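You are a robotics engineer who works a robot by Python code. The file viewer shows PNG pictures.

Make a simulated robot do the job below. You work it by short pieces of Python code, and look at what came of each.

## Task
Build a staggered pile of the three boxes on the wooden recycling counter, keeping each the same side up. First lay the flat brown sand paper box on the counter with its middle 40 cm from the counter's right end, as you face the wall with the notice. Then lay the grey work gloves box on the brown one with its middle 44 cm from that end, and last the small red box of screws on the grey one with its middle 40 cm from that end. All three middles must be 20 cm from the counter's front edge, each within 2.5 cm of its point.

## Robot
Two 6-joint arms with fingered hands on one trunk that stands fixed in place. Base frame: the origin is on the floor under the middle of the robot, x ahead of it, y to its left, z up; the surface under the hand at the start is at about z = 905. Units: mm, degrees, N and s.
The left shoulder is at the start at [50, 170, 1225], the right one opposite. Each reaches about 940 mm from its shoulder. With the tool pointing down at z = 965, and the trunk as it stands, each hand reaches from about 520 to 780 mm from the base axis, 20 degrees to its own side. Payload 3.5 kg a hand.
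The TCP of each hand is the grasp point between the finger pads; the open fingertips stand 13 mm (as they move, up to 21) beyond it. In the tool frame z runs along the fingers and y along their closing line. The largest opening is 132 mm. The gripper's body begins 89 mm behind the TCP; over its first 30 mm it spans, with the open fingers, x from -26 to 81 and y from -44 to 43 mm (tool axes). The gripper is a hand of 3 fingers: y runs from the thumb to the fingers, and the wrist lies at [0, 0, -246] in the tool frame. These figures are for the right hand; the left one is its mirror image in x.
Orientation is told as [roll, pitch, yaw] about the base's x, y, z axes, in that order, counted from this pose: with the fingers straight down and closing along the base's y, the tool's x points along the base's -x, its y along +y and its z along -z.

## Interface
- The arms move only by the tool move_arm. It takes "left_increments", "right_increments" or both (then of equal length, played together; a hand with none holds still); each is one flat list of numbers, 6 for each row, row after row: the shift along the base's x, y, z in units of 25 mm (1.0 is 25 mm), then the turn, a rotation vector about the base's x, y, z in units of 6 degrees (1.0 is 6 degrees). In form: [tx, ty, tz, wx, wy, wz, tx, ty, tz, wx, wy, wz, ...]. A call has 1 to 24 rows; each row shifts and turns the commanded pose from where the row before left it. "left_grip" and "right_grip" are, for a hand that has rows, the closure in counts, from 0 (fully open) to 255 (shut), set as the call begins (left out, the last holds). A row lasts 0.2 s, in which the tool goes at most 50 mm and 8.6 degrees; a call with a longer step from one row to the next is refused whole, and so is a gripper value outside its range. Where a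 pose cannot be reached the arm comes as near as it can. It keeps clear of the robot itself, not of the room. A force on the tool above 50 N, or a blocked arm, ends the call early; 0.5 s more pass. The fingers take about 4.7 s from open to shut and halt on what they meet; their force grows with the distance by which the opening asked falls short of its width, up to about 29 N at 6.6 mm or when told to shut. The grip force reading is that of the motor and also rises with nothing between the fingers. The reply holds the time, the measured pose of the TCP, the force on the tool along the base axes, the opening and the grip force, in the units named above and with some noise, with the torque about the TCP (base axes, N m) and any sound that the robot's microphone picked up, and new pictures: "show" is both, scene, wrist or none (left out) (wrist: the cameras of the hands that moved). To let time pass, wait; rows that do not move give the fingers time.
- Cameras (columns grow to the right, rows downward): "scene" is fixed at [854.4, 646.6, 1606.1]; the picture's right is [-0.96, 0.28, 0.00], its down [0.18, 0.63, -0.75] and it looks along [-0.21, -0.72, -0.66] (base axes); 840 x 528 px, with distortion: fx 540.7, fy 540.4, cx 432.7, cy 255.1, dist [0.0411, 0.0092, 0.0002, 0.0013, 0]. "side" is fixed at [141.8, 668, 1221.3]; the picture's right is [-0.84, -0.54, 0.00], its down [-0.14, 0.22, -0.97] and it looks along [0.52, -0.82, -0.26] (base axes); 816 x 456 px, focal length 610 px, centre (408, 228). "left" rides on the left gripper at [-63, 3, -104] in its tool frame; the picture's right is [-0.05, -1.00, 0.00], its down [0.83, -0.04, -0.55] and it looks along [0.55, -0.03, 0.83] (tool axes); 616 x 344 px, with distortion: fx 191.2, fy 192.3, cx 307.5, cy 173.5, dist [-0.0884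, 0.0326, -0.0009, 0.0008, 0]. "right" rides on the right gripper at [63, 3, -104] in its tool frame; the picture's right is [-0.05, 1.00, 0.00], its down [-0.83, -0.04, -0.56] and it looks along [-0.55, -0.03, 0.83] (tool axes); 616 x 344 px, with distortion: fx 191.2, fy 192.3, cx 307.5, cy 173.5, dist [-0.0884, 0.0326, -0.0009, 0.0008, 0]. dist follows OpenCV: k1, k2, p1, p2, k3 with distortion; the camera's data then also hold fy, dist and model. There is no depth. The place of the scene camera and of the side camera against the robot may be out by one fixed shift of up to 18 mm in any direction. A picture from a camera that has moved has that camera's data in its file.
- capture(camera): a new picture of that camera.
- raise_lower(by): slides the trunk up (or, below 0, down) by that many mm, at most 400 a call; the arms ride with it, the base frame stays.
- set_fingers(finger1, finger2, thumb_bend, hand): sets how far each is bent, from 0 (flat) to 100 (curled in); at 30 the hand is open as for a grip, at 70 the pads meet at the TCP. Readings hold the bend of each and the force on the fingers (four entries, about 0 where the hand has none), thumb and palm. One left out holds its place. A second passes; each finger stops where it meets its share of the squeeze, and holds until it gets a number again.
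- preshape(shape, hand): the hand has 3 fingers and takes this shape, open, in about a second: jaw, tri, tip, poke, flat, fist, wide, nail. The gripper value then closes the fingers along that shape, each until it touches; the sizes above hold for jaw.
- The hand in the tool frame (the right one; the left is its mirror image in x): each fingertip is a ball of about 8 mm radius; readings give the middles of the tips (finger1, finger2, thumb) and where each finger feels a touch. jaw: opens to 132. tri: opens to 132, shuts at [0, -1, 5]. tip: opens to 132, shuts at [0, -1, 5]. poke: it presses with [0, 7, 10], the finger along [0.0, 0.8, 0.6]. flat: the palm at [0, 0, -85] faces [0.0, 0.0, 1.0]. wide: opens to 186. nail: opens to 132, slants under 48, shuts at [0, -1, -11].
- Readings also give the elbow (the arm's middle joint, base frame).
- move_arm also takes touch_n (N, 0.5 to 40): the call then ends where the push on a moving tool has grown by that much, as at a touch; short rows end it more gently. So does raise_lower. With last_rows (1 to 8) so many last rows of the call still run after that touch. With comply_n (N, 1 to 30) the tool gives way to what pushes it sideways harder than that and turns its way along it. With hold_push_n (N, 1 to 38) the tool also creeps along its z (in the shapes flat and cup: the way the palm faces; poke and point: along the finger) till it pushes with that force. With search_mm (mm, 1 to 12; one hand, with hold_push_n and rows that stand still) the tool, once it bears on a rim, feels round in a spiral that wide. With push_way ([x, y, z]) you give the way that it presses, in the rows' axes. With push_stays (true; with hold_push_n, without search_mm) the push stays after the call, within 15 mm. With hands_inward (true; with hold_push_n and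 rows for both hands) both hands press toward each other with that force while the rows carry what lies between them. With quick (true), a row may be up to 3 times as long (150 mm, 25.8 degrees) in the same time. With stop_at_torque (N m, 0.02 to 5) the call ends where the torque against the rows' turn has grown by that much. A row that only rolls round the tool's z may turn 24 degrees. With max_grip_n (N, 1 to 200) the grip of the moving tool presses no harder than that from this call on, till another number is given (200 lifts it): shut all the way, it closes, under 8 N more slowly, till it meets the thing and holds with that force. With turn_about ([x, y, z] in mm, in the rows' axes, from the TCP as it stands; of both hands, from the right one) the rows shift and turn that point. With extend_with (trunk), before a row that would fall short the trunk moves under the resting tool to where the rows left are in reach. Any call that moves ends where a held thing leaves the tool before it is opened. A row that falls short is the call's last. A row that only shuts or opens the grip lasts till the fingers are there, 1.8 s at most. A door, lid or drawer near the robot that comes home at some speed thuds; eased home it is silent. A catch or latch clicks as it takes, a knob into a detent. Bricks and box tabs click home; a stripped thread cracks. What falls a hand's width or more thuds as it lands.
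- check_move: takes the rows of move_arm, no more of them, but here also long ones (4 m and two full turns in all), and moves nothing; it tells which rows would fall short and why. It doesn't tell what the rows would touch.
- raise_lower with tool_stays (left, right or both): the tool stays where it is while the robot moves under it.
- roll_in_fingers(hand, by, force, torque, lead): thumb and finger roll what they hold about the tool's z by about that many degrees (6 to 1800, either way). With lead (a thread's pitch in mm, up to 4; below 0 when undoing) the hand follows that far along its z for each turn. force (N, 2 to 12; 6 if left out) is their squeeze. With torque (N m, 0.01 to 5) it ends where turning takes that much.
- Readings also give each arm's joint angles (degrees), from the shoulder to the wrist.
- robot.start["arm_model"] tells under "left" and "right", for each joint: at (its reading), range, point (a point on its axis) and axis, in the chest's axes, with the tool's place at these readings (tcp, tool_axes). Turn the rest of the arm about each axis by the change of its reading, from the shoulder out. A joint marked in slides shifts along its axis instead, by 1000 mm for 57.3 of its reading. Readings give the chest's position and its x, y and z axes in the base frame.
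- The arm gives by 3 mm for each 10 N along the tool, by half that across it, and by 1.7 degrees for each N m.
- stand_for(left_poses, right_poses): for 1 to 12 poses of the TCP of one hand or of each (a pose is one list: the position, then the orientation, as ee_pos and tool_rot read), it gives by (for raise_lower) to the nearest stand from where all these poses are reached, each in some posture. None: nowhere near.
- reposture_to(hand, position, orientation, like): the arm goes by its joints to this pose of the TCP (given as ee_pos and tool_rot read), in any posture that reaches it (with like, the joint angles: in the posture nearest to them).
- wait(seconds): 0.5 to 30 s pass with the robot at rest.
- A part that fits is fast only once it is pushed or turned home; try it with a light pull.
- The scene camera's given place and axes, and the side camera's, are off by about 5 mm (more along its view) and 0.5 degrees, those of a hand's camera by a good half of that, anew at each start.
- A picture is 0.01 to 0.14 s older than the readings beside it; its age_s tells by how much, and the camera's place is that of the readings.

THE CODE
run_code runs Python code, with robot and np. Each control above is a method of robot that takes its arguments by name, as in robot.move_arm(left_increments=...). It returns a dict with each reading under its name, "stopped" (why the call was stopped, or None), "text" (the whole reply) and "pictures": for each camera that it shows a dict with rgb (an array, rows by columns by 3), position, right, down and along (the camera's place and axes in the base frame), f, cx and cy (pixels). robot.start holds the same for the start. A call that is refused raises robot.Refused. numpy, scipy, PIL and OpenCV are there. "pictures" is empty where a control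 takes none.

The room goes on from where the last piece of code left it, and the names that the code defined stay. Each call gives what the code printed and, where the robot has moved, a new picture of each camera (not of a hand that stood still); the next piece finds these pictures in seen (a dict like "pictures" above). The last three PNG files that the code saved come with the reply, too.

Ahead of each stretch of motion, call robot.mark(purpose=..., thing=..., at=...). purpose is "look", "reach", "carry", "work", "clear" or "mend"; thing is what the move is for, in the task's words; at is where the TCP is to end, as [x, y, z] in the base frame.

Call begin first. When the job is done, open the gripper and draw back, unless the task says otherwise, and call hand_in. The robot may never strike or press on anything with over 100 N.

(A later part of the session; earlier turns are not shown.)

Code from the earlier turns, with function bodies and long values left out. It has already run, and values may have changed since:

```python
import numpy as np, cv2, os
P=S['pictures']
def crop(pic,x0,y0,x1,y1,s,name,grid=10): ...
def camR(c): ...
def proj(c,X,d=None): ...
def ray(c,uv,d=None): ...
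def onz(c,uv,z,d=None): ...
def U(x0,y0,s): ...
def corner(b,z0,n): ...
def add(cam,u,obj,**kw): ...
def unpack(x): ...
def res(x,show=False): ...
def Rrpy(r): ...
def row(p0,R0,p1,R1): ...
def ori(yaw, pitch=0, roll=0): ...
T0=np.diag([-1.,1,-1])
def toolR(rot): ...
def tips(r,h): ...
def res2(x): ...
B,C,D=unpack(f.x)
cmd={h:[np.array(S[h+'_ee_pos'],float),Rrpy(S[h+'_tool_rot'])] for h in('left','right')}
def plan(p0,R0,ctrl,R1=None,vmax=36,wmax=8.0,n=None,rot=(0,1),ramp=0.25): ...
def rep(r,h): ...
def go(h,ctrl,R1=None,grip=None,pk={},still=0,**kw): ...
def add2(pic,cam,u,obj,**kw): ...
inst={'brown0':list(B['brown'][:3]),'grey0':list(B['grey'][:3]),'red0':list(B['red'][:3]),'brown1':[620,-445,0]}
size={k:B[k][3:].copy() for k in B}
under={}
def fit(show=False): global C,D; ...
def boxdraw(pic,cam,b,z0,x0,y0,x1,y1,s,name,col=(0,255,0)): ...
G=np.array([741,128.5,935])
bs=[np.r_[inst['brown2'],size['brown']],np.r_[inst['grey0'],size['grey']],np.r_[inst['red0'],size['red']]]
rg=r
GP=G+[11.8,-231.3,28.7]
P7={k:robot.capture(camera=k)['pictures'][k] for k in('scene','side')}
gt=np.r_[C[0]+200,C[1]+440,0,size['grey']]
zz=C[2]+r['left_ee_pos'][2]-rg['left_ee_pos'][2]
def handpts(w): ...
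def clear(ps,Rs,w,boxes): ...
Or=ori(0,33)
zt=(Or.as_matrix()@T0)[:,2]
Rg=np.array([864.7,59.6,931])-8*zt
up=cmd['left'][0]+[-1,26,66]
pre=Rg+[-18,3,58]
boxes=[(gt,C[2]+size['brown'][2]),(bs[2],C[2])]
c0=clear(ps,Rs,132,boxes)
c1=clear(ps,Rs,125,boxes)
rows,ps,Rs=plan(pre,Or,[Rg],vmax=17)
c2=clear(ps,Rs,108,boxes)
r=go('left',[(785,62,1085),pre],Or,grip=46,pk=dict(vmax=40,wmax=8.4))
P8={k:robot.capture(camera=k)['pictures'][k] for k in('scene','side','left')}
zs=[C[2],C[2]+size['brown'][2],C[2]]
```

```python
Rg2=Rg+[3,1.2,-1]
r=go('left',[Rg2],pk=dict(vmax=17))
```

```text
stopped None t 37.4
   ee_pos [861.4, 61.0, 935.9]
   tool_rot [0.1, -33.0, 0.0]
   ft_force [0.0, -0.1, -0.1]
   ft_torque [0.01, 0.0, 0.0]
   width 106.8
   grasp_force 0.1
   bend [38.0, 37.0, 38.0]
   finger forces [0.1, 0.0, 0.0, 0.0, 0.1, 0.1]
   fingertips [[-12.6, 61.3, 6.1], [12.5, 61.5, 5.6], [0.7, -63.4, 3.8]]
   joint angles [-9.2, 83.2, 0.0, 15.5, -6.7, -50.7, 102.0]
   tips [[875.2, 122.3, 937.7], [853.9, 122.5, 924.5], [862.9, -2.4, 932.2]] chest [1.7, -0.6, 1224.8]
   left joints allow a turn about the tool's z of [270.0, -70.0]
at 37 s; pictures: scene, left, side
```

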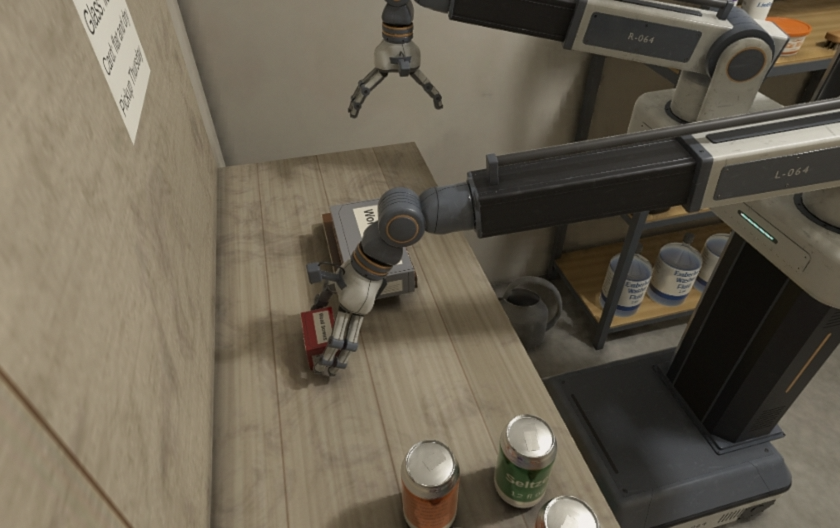

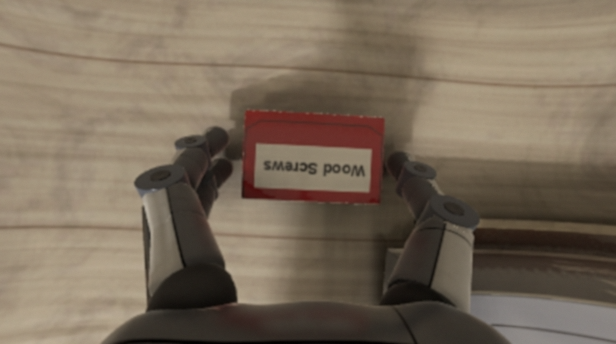

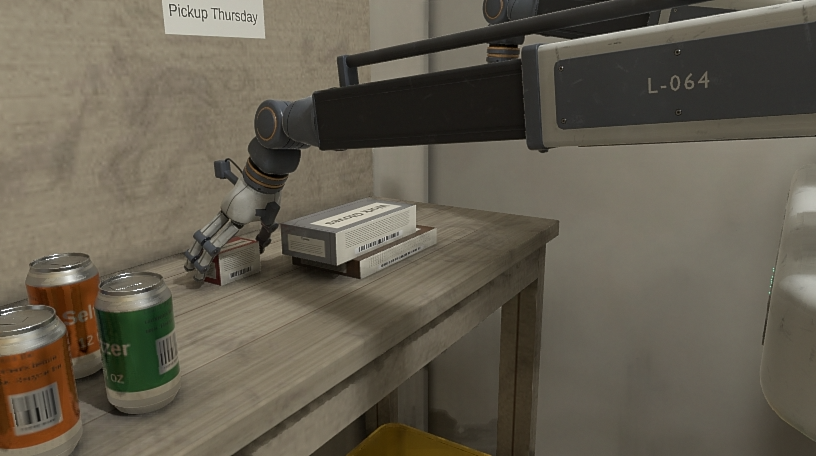

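```python
r=robot.move_arm(left_increments=[0]*6,left_grip=255,max_grip_n=18); rep(r,'left'); rr=r
```

```text
stopped None t 39.7
   ee_pos [861.3, 60.6, 936.4]
   tool_rot [0.1, -33.0, 0.0]
   ft_force [0.0, 0.0, 1.0]
   ft_torque [0.01, 0.0, 0.0]
   width 73.9
   grasp_force 17.5
   bend [48.0, 48.0, 47.0]
   finger forces [8.4, 9.0, 0.0, 0.0, 17.4, 0.1]
   fingertips [[-11.3, 44.8, 4.8], [11.5, 44.4, 4.9], [0.2, -48.5, 4.1]]
   joint angles [-9.2, 83.3, 0.0, 15.5, -6.7, -50.7, 102.0]
   tips [[873.3, 105.4, 938.6], [854.3, 105.0, 926.1], [863.4, 12.1, 932.8]] chest [1.7, -0.6, 1224.8]
   left_mean force [-0.09, 0.28, 0.14]
   left_touch [[-12.4, 38.1, 5.2], [12.4, 37.6, 5.2], [-0.1, -41.8, 3.9]]
   right_mean force [0.08, 0.2, 0.06]
   left joints allow a turn about the tool's z of [270.0, -70.0]
at 40 s; pictures: scene, left, side
```

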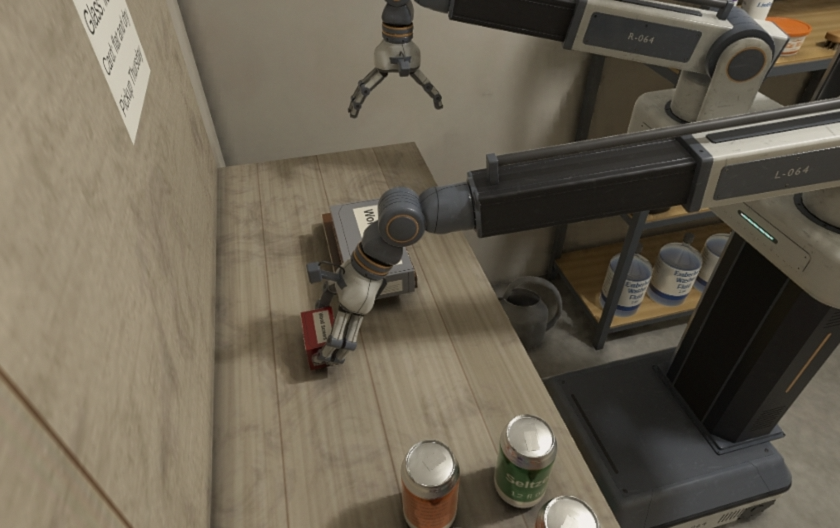

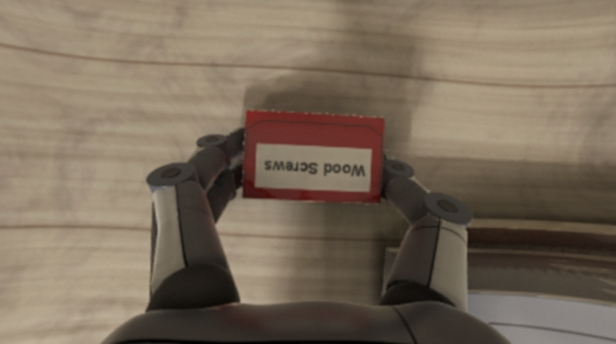

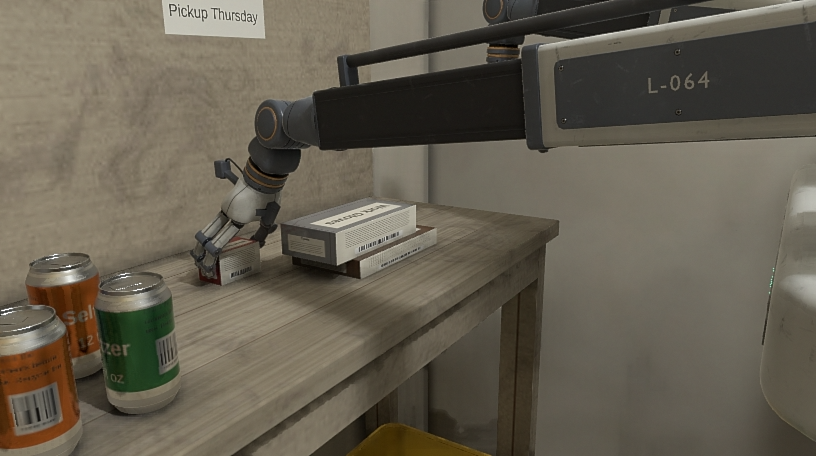

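```python
RP=Rg2+[-112.4,-204.4,77.5]
ctrl=[Rg2+[0,0,112],Rg2+[-45,-82,114],RP+[0,0,36],RP+[0,0,10]]
rows,ps,Rs=plan(cmd['left'][0],cmd['left'][1],ctrl,vmax=34,ramp=0.35)
c=clear(ps,Rs,78,boxes[:1]); print(c.T)
cen=np.array([864.5,58.8,930.5])+ps-Rg2; gc=np.array([gt[0],gt[1],C[2]+28.7+24.4])
gap=np.linalg.norm(np.maximum(np.abs(cen-gc)-(size['red']+size['grey'])/2,0),axis=1); print(gap.round(0))
assert c.min()>8 and gap.min()>8
robot.mark(purpose='carry',thing='small red box of screws',at=RP.round(1).tolist())
r=go('left',ctrl,pk=dict(vmax=34,ramp=0.35))
P9={k:robot.capture(camera=k)['pictures'][k] for k in('scene','side')}
rt=np.r_[C[0]+200,C[1]+400,0,size['red']]; zs=[C[2],C[2]+size['brown'][2],C[2]+r['left_ee_pos'][2]-rr['left_ee_pos'][2]]
boxdraw(P9['scene'],'scene',[bs[0],gt,rt],zs,300,160,450,320,6,'a.png')
boxdraw(P9['side'],'side',[bs[0],gt,rt],zs,260,150,460,290,6,'b.png')
```

```text
[[15. 16. 18. 25. 35. 47. 58. 61. 54. 46. 45. 45. 43. 38. 29. 22. 19.]]
[37. 37. 37. 36. 35. 31. 32. 37. 36. 36. 36. 36. 34. 29. 20. 13. 10.]
stopped None t 43.4
   ee_pos [748.6, -143.4, 1023.1]
   tool_rot [0.2, -33.1, 0.0]
   ft_force [0.1, 0.6, -3.4]
   ft_torque [0.01, 0.01, 0.01]
   width 73.8
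   grasp_force 17.8
   bend [48.0, 48.0, 47.0]
   finger forces [8.5, 9.1, 0.1, 0.1, 17.5, 0.0]
   fingertips [[-11.3, 44.8, 4.8], [11.5, 44.4, 4.9], [0.2, -48.5, 4.1]]
   joint angles [-29.2, 90.6, 0.0, 12.9, -17.8, -62.2, 123.6]
   tips [[760.6, -98.6, 1025.4], [741.6, -99.0, 1012.8], [750.8, -191.9, 1019.4]] chest [1.8, -1.0, 1224.7]
   left_touch [[-11.7, 38.1, 5.1], [11.7, 38.1, 5.0], [0.2, -42.1, 4.0]]
   left joints allow a turn about the tool's z of [290.0, -50.0]
at 43 s; pictures: scene, left, side, a.png, b.png
```

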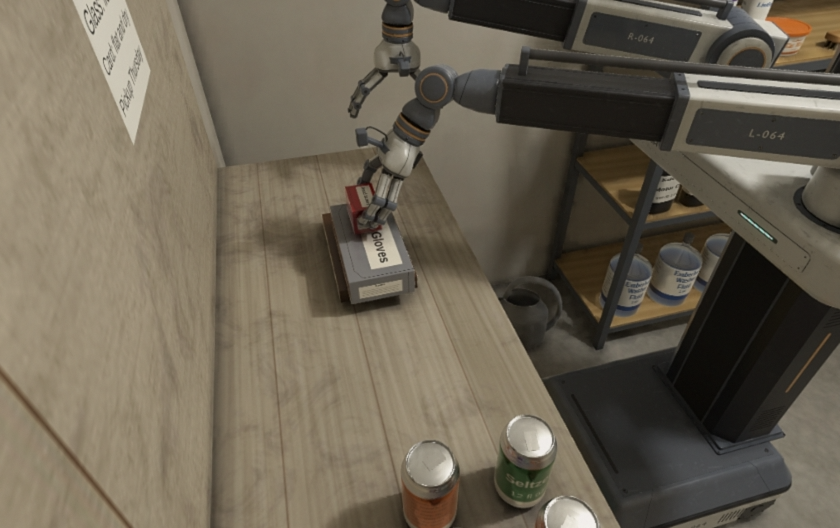

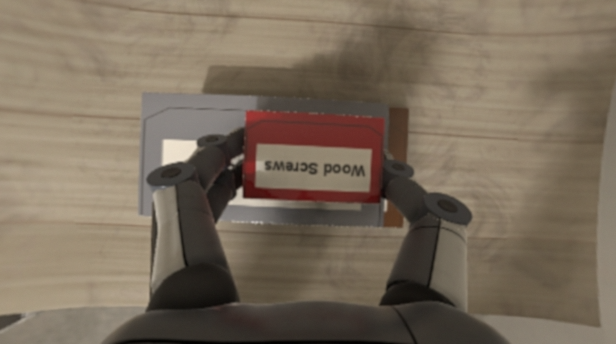

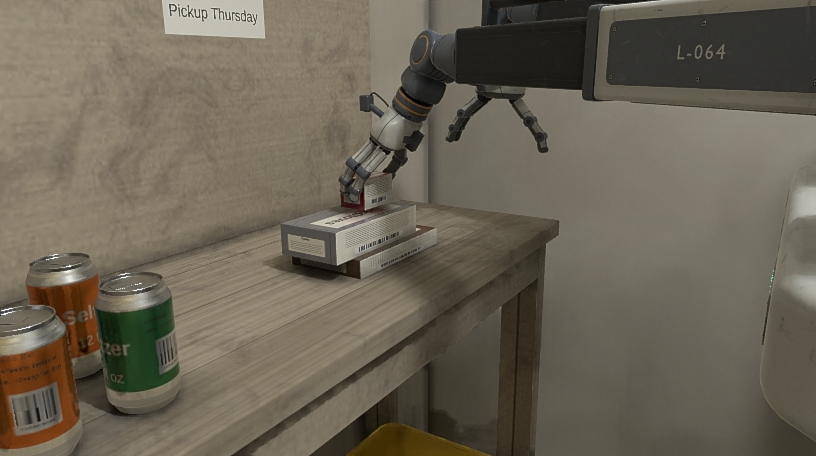

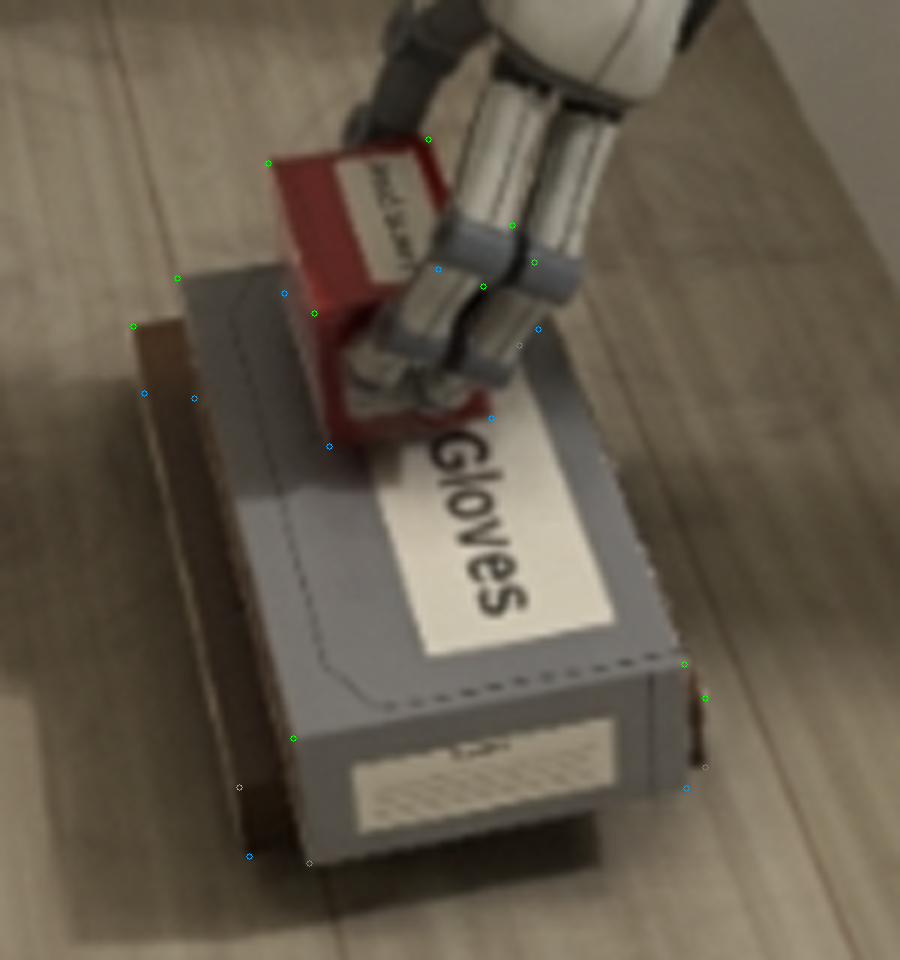

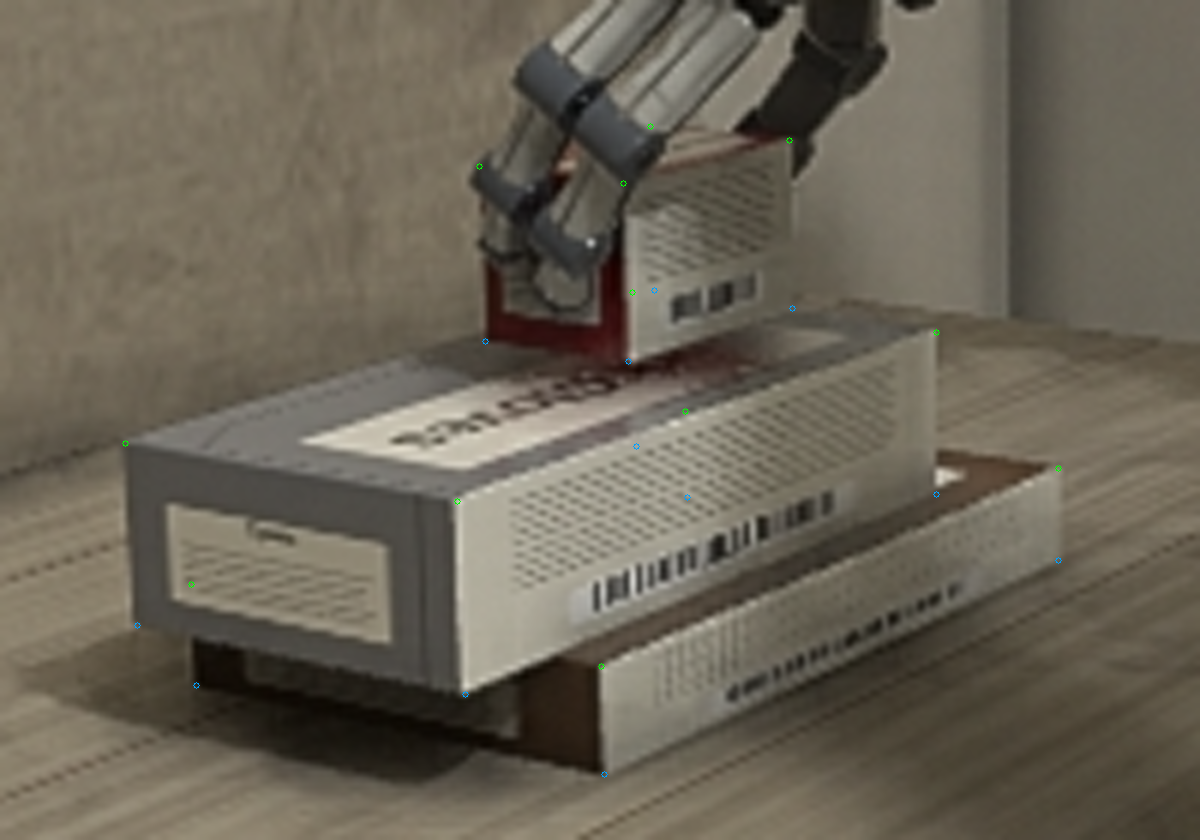

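```python
r=go('left',[RP+[0.3,0,-1.5]],pk=dict(n=4),touch_n=4.5)
```

```text
stopped stopped in row 4 (left hand): the force on the tool changed by as much as was asked; the commanded pose now lies on the row's line, as far along as the tool got t 44.8
   ee_pos [750.2, -144.2, 1016.3]
   tool_rot [0.2, -33.0, 0.1]
   ft_force [-0.7, -0.4, -2.3]
   ft_torque [0.0, 0.02, 0.01]
   width 73.8
   grasp_force 17.5
   bend [48.0, 48.0, 47.0]
   finger forces [8.6, 9.4, 0.1, 0.0, 17.9, 0.0]
   fingertips [[-11.3, 44.8, 4.8], [11.5, 44.4, 4.9], [0.2, -48.5, 4.1]]
   joint angles [-29.1, 90.0, 0.0, 12.9, -17.8, -61.6, 123.8]
   tips [[762.1, -99.4, 1018.6], [743.1, -99.8, 1006.1], [752.4, -192.7, 1012.6]] chest [1.7, -0.9, 1224.7]
   left_touch [[-11.7, 37.8, 5.2], [11.9, 38.2, 5.0], [-0.1, -41.6, 3.6]]
   left joints allow a turn about the tool's z of [290.0, -40.0]
   stopped in row 4 (left hand) the force on the tool changed by as much as was asked; the commanded pose now lies on the row's line, as far along as the tool got
at 45 s; pictures: scene, left, side
```

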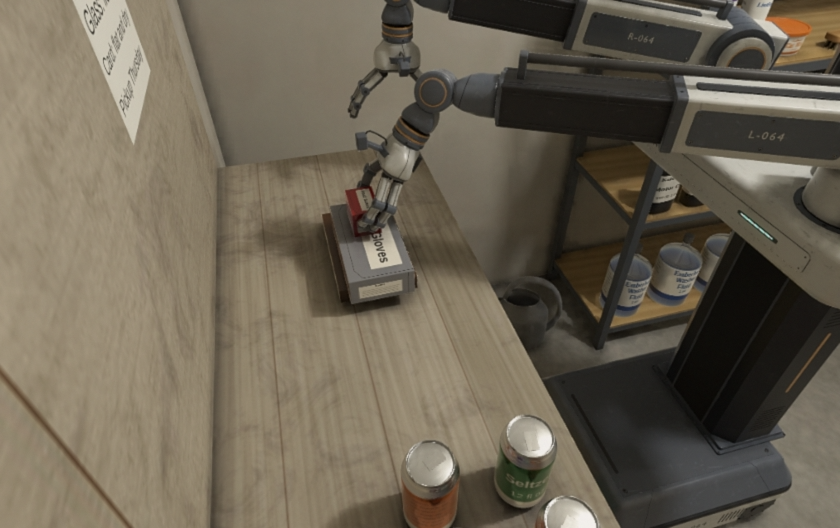

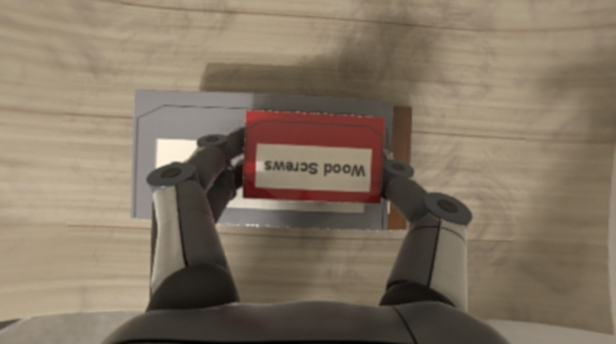

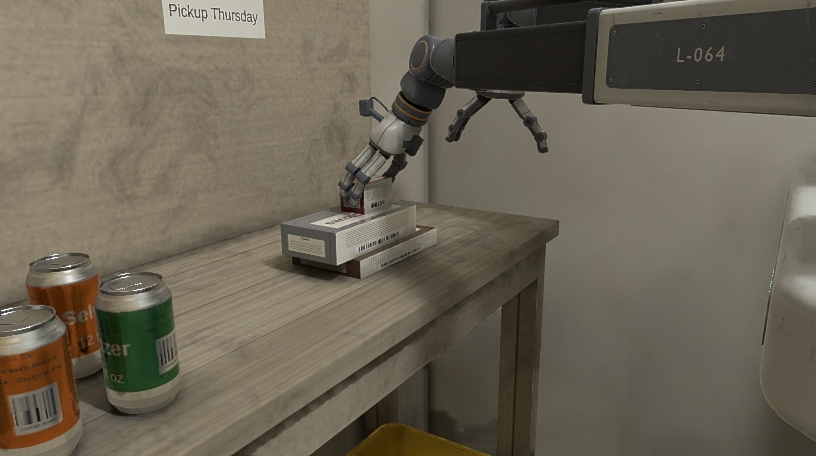

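```python
q=robot.capture(camera='side'); print(q['text'][:300])
boxdraw(q['pictures']['side'],'side',[rt],[C[2]+size['brown'][2]+size['grey'][2]],320,165,420,235,11,'b.png')
```

```text
taken
at 45 s; pictures: b.png
```

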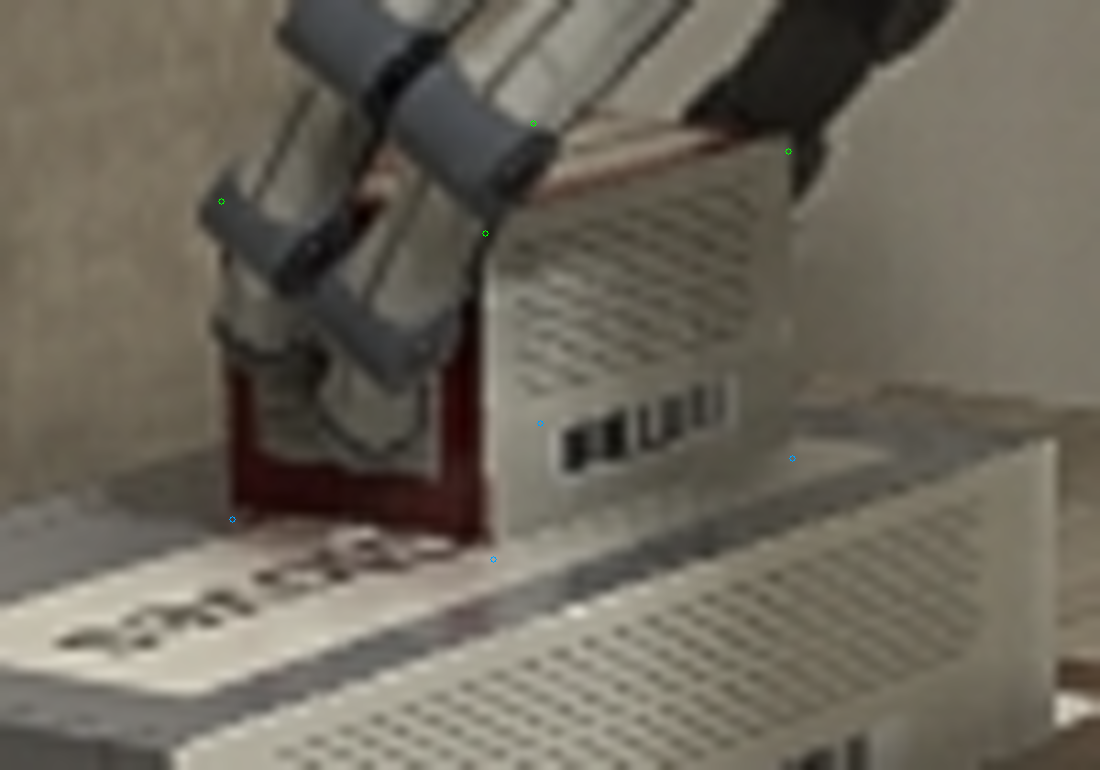

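```python
r=go('left',[cmd['left'][0]+[0,0,-1.5]],pk=dict(n=1))
end=np.array([630,-40,1135.])
robot.mark(purpose='clear',thing='small red box of screws',at=end.tolist())
r=robot.move_arm(left_increments=[0]*6,left_grip=40); rep(r,'left')
assert r['left_width']>100
ctrl=[cmd['left'][0]+[-50,0,95],end]
rows,ps,Rs=plan(cmd['left'][0],cmd['left'][1],ctrl,vmax=36)
ztop=C[2]+size['brown'][2]+size['grey'][2]
c=clear(ps,Rs,r['left_width'],[boxes[0],(rt,ztop)]); print(c.T); assert c.min()>6
r=go('left',ctrl,grip=0,pk=dict(vmax=36))
PF={k:robot.capture(camera=k)['pictures'][k] for k in('scene','side','left')}
bt=np.r_[C[0]+200,C[1]+400,0,size['brown']]; zs=[C[2],C[2]+size['brown'][2],ztop]
boxdraw(PF['scene'],'scene',[bt,gt,rt],zs,300,160,450,320,6,'a.png')
boxdraw(PF['side'],'side',[bt,gt,rt],zs,260,150,460,290,6,'b.png')
```

```text
stopped None t 45.1
   ee_pos [750.2, -144.2, 1016.1]
   tool_rot [0.1, -33.1, 0.0]
   ft_force [-0.1, -0.1, 0.2]
   ft_torque [0.0, 0.0, -0.01]
   width 73.8
   grasp_force 17.6
   bend [48.0, 48.0, 47.0]
   finger forces [8.5, 9.5, 0.0, 0.1, 17.9, 0.0]
   fingertips [[-11.3, 44.8, 4.8], [11.5, 44.4, 4.9], [0.2, -48.5, 4.1]]
   joint angles [-29.1, 89.9, 0.0, 12.9, -17.8, -61.5, 123.8]
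   tips [[762.2, -99.4, 1018.3], [743.2, -99.8, 1005.8], [752.3, -192.7, 1012.5]] chest [1.7, -0.9, 1224.8]
   left_touch [[-11.7, 38.9, 4.9], [12.0, 37.7, 4.9], [0.1, -41.9, 3.9]]
   left joints allow a turn about the tool's z of [290.0, -40.0]
stopped None t 46.7
   ee_pos [750.0, -143.8, 1014.0]
   tool_rot [0.1, -33.1, 0.0]
   ft_force [-0.9, -0.2, -0.1]
   ft_torque [0.01, -0.03, 0.01]
   width 111.9
   grasp_force 0.0
   bend [36.0, 36.0, 36.0]
   finger forces [0.0, 0.0, 0.1, 0.0, 0.0, 0.1]
   fingertips [[-11.9, 63.4, 5.9], [11.8, 63.8, 6.2], [-0.2, -65.0, 4.0]]
   joint angles [-29.1, 89.8, 0.0, 12.9, -17.8, -61.4, 123.8]
   tips [[763.1, -80.4, 1015.6], [743.4, -80.0, 1002.5], [752.4, -208.8, 1010.7]] chest [1.5, -0.9, 1224.7]
   left_mean force [0.15, -0.1, 0.35]
   right_mean force [-0.16, -0.1, -0.04]
   left joints allow a turn about the tool's z of [290.0, -40.0]
[[ 10.  18.  40.  68.  92. 113. 132. 145. 149.]
 [ 12.  12.  11.  27.  56.  82. 105. 120. 124.]]
stopped None t 48.7
   ee_pos [628.8, -40.6, 1134.3]
   tool_rot [0.0, -33.2, 0.1]
   ft_force [-0.2, 0.1, -0.9]
   ft_torque [-0.02, 0.02, 0.01]
   width 131.6
   grasp_force 0.1
   bend [29.0, 29.0, 30.0]
   finger forces [0.0, 0.1, 0.0, 0.1, 0.1, 0.1]
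   fingertips [[-11.2, 73.7, 6.1], [12.3, 75.6, 6.2], [0.2, -74.9, 4.9]]
   joint angles [-25.2, 103.4, 0.0, 4.8, -14.1, -73.3, 115.7]
   tips [[641.4, 33.1, 1135.3], [621.8, 35.0, 1122.4], [631.4, -115.5, 1130.1]] chest [1.4, -0.7, 1224.7]
   left joints allow a turn about the tool's z of [280.0, -50.0]
at 49 s; pictures: scene, left, side, a.png, b.png
```

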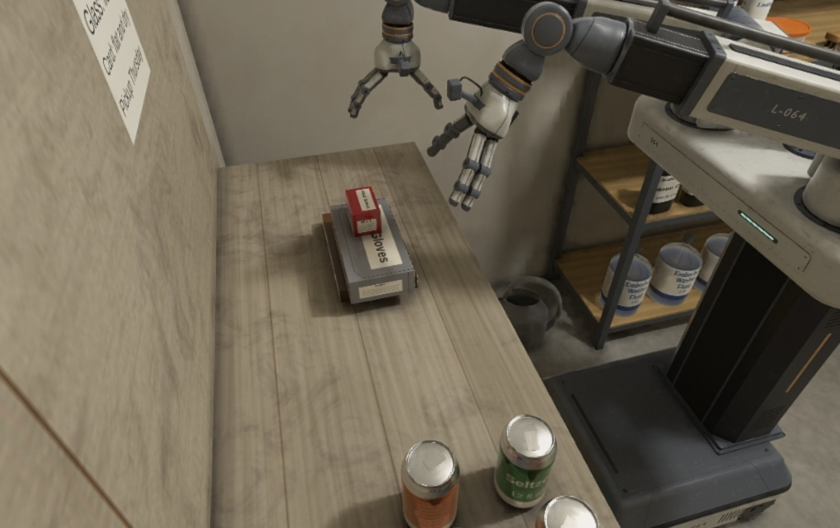

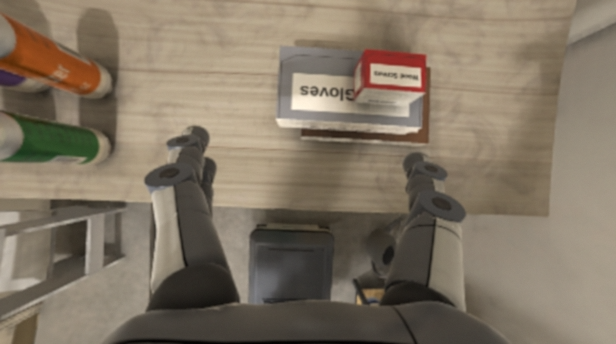

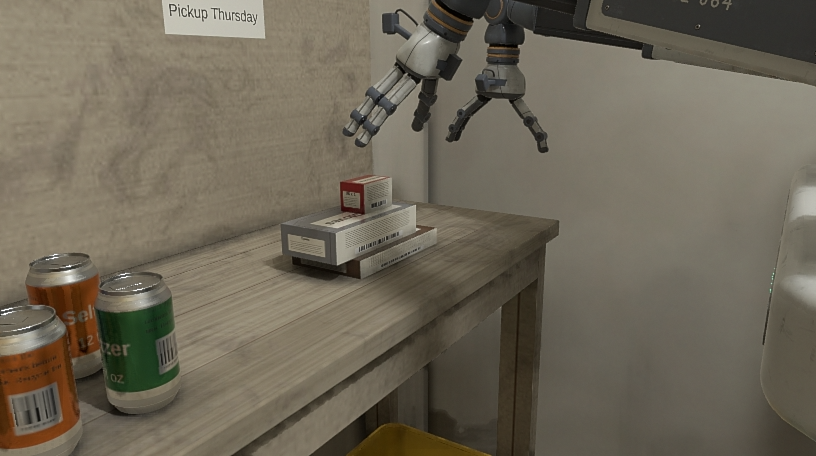

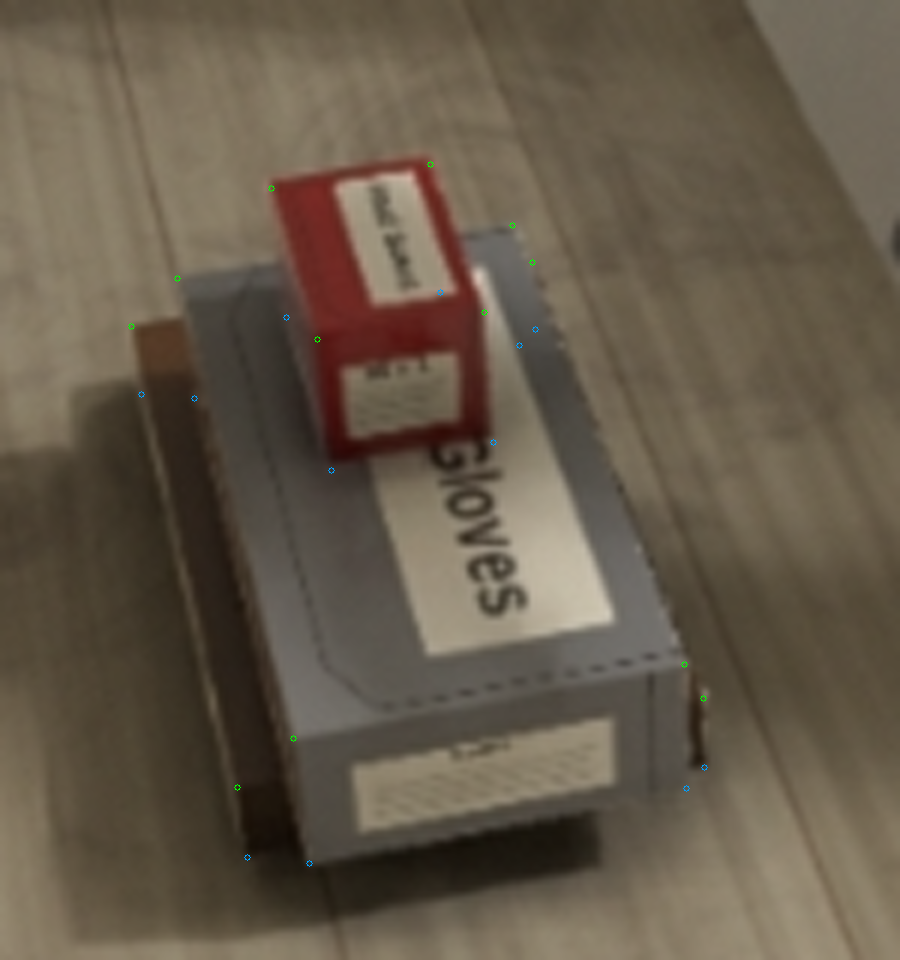

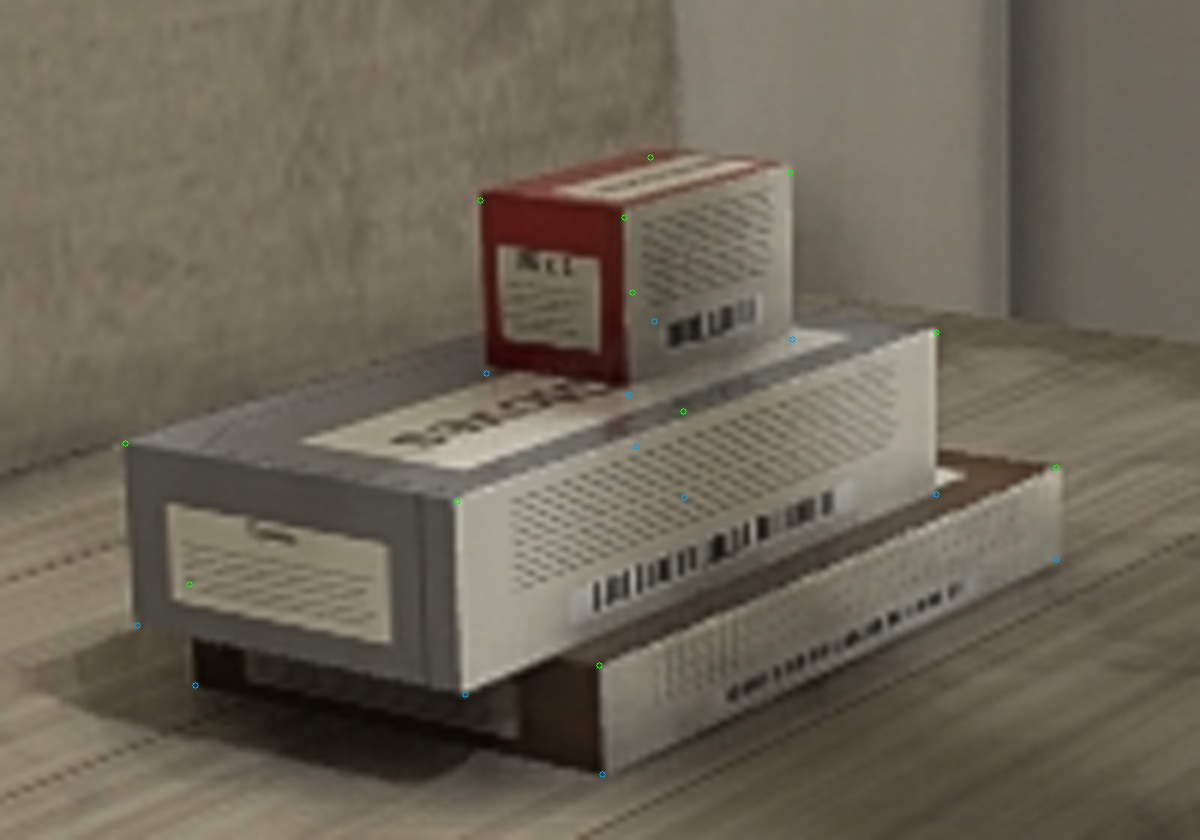

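```python
inst.update(brown3=[752,-145,0],grey3=[752,-105,0],red3=[752,-145,0]); under.update(grey3=['brown'],red3=['brown','grey'])
u=U(300,160,6)
add2(PF['scene'],'scene',u,'red3',BRT=(271,180),FRT=(429,156),BLT=(317,332),FLT=(483,304),BLD=(331,462),FLD=(492,435))
add2(PF['scene'],'scene',u,'grey3',BRT=(180,276),FRT=(514,223),BLT=(294,737),FLT=(685,662),BLD=(309,863),FLD=(687,788))
add2(PF['scene'],'scene',u,'brown3',BRT=(133,326),BLD=(249,857),FLD=(704,767))
u=U(260,150,6)
add2(PF['side'],'side',u,'red3',BLT=(479,192),FLT=(624,209),FRT=(791,165),BRT=(652,149),BLD=(486,366),FLD=(629,387))
add2(PF['side'],'side',u,'grey3',BLT=(123,442),FLT=(456,499),FRT=(937,329),BLD=(135,625),FLD=(463,694),FRD=(937,493))
add2(PF['side'],'side',u,'brown3',FLT=(601,665),FLD=(604,774),FRT=(1059,467),FRD=(1059,560),BLD=(195,685))
fit()
for n in('brown3','grey3','red3'): print(n,'from right end %.0f, from front edge %.0f, yaw %.1f'%(inst[n][1]-C[1],inst[n][0]-C[0],inst[n][2]))
print('counter corner seen by left cam',onz(PF['left'],(548.5,216),C[2],D['left']))
g=lambda a:cv2.cvtColor(a,cv2.COLOR_RGB2GRAY).astype(np.float32)
print('can shift px',cv2.phaseCorrelate(g(P['scene']['rgb'][435:528,395:610]),g(PF['scene']['rgb'][435:528,395:610])),cv2.phaseCorrelate(g(P['side']['rgb'][250:450,0:160]),g(PF['side']['rgb'][250:450,0:160])))
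```

```text
{'brown': array([138.36, 227.96,  29.26]), 'grey': array([109.17, 218.37,  49.71]), 'red': array([48.87, 78.8 , 49.34])} 
counter [ 552.05 -545.95  905.86] [0.83 1.09 0.64] 
 {'brown0': array([ 643.54, -387.39,   -0.02]), 'grey0': array([740.87, 125.93,  -0.28]), 'red0': array([864.87,  59.73,  -0.  ]), 'brown1': array([ 628.14, -436.5 ,    0.13]), 'brown2': array([ 751.53, -145.47,   -0.1 ]), 'brown3': array([ 751.81, -145.89,   -0.13]), 'grey3': array([ 751.93, -104.96,   -0.14]), 'red3': array([ 752.51, -146.8 ,   -0.12])} 
 {'scene': array([-5.65,  7.19,  6.23,  0.1 , -0.52,  0.41]), 'side': array([-4.9 ,  4.23,  8.6 , -0.16,  0.19, -0.37]), 'right': array([-2.43,  1.67,  6.56, -0.34, -0.1 , -0.17]), 'left': array([-3.11,  1.56, -4.59,  0.22, -0.25, -0.3 ])}
brown3 from right end 400, from front edge 200, yaw -0.1
grey3 from right end 441, from front edge 200, yaw -0.1
red3 from right end 399, from front edge 200, yaw -0.1
counter corner seen by left cam [ 550.62 -542.    905.86]
can shift px ((-0.014199202795907695, -0.019467619898208), 0.985579189327028) ((0.01020049105710541, -0.06279062757633369), 0.9653672912120819)
at 49 s; pictures: none, as the robot has not moved
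```

Request:
hand_in()

```text
Handed in.
```

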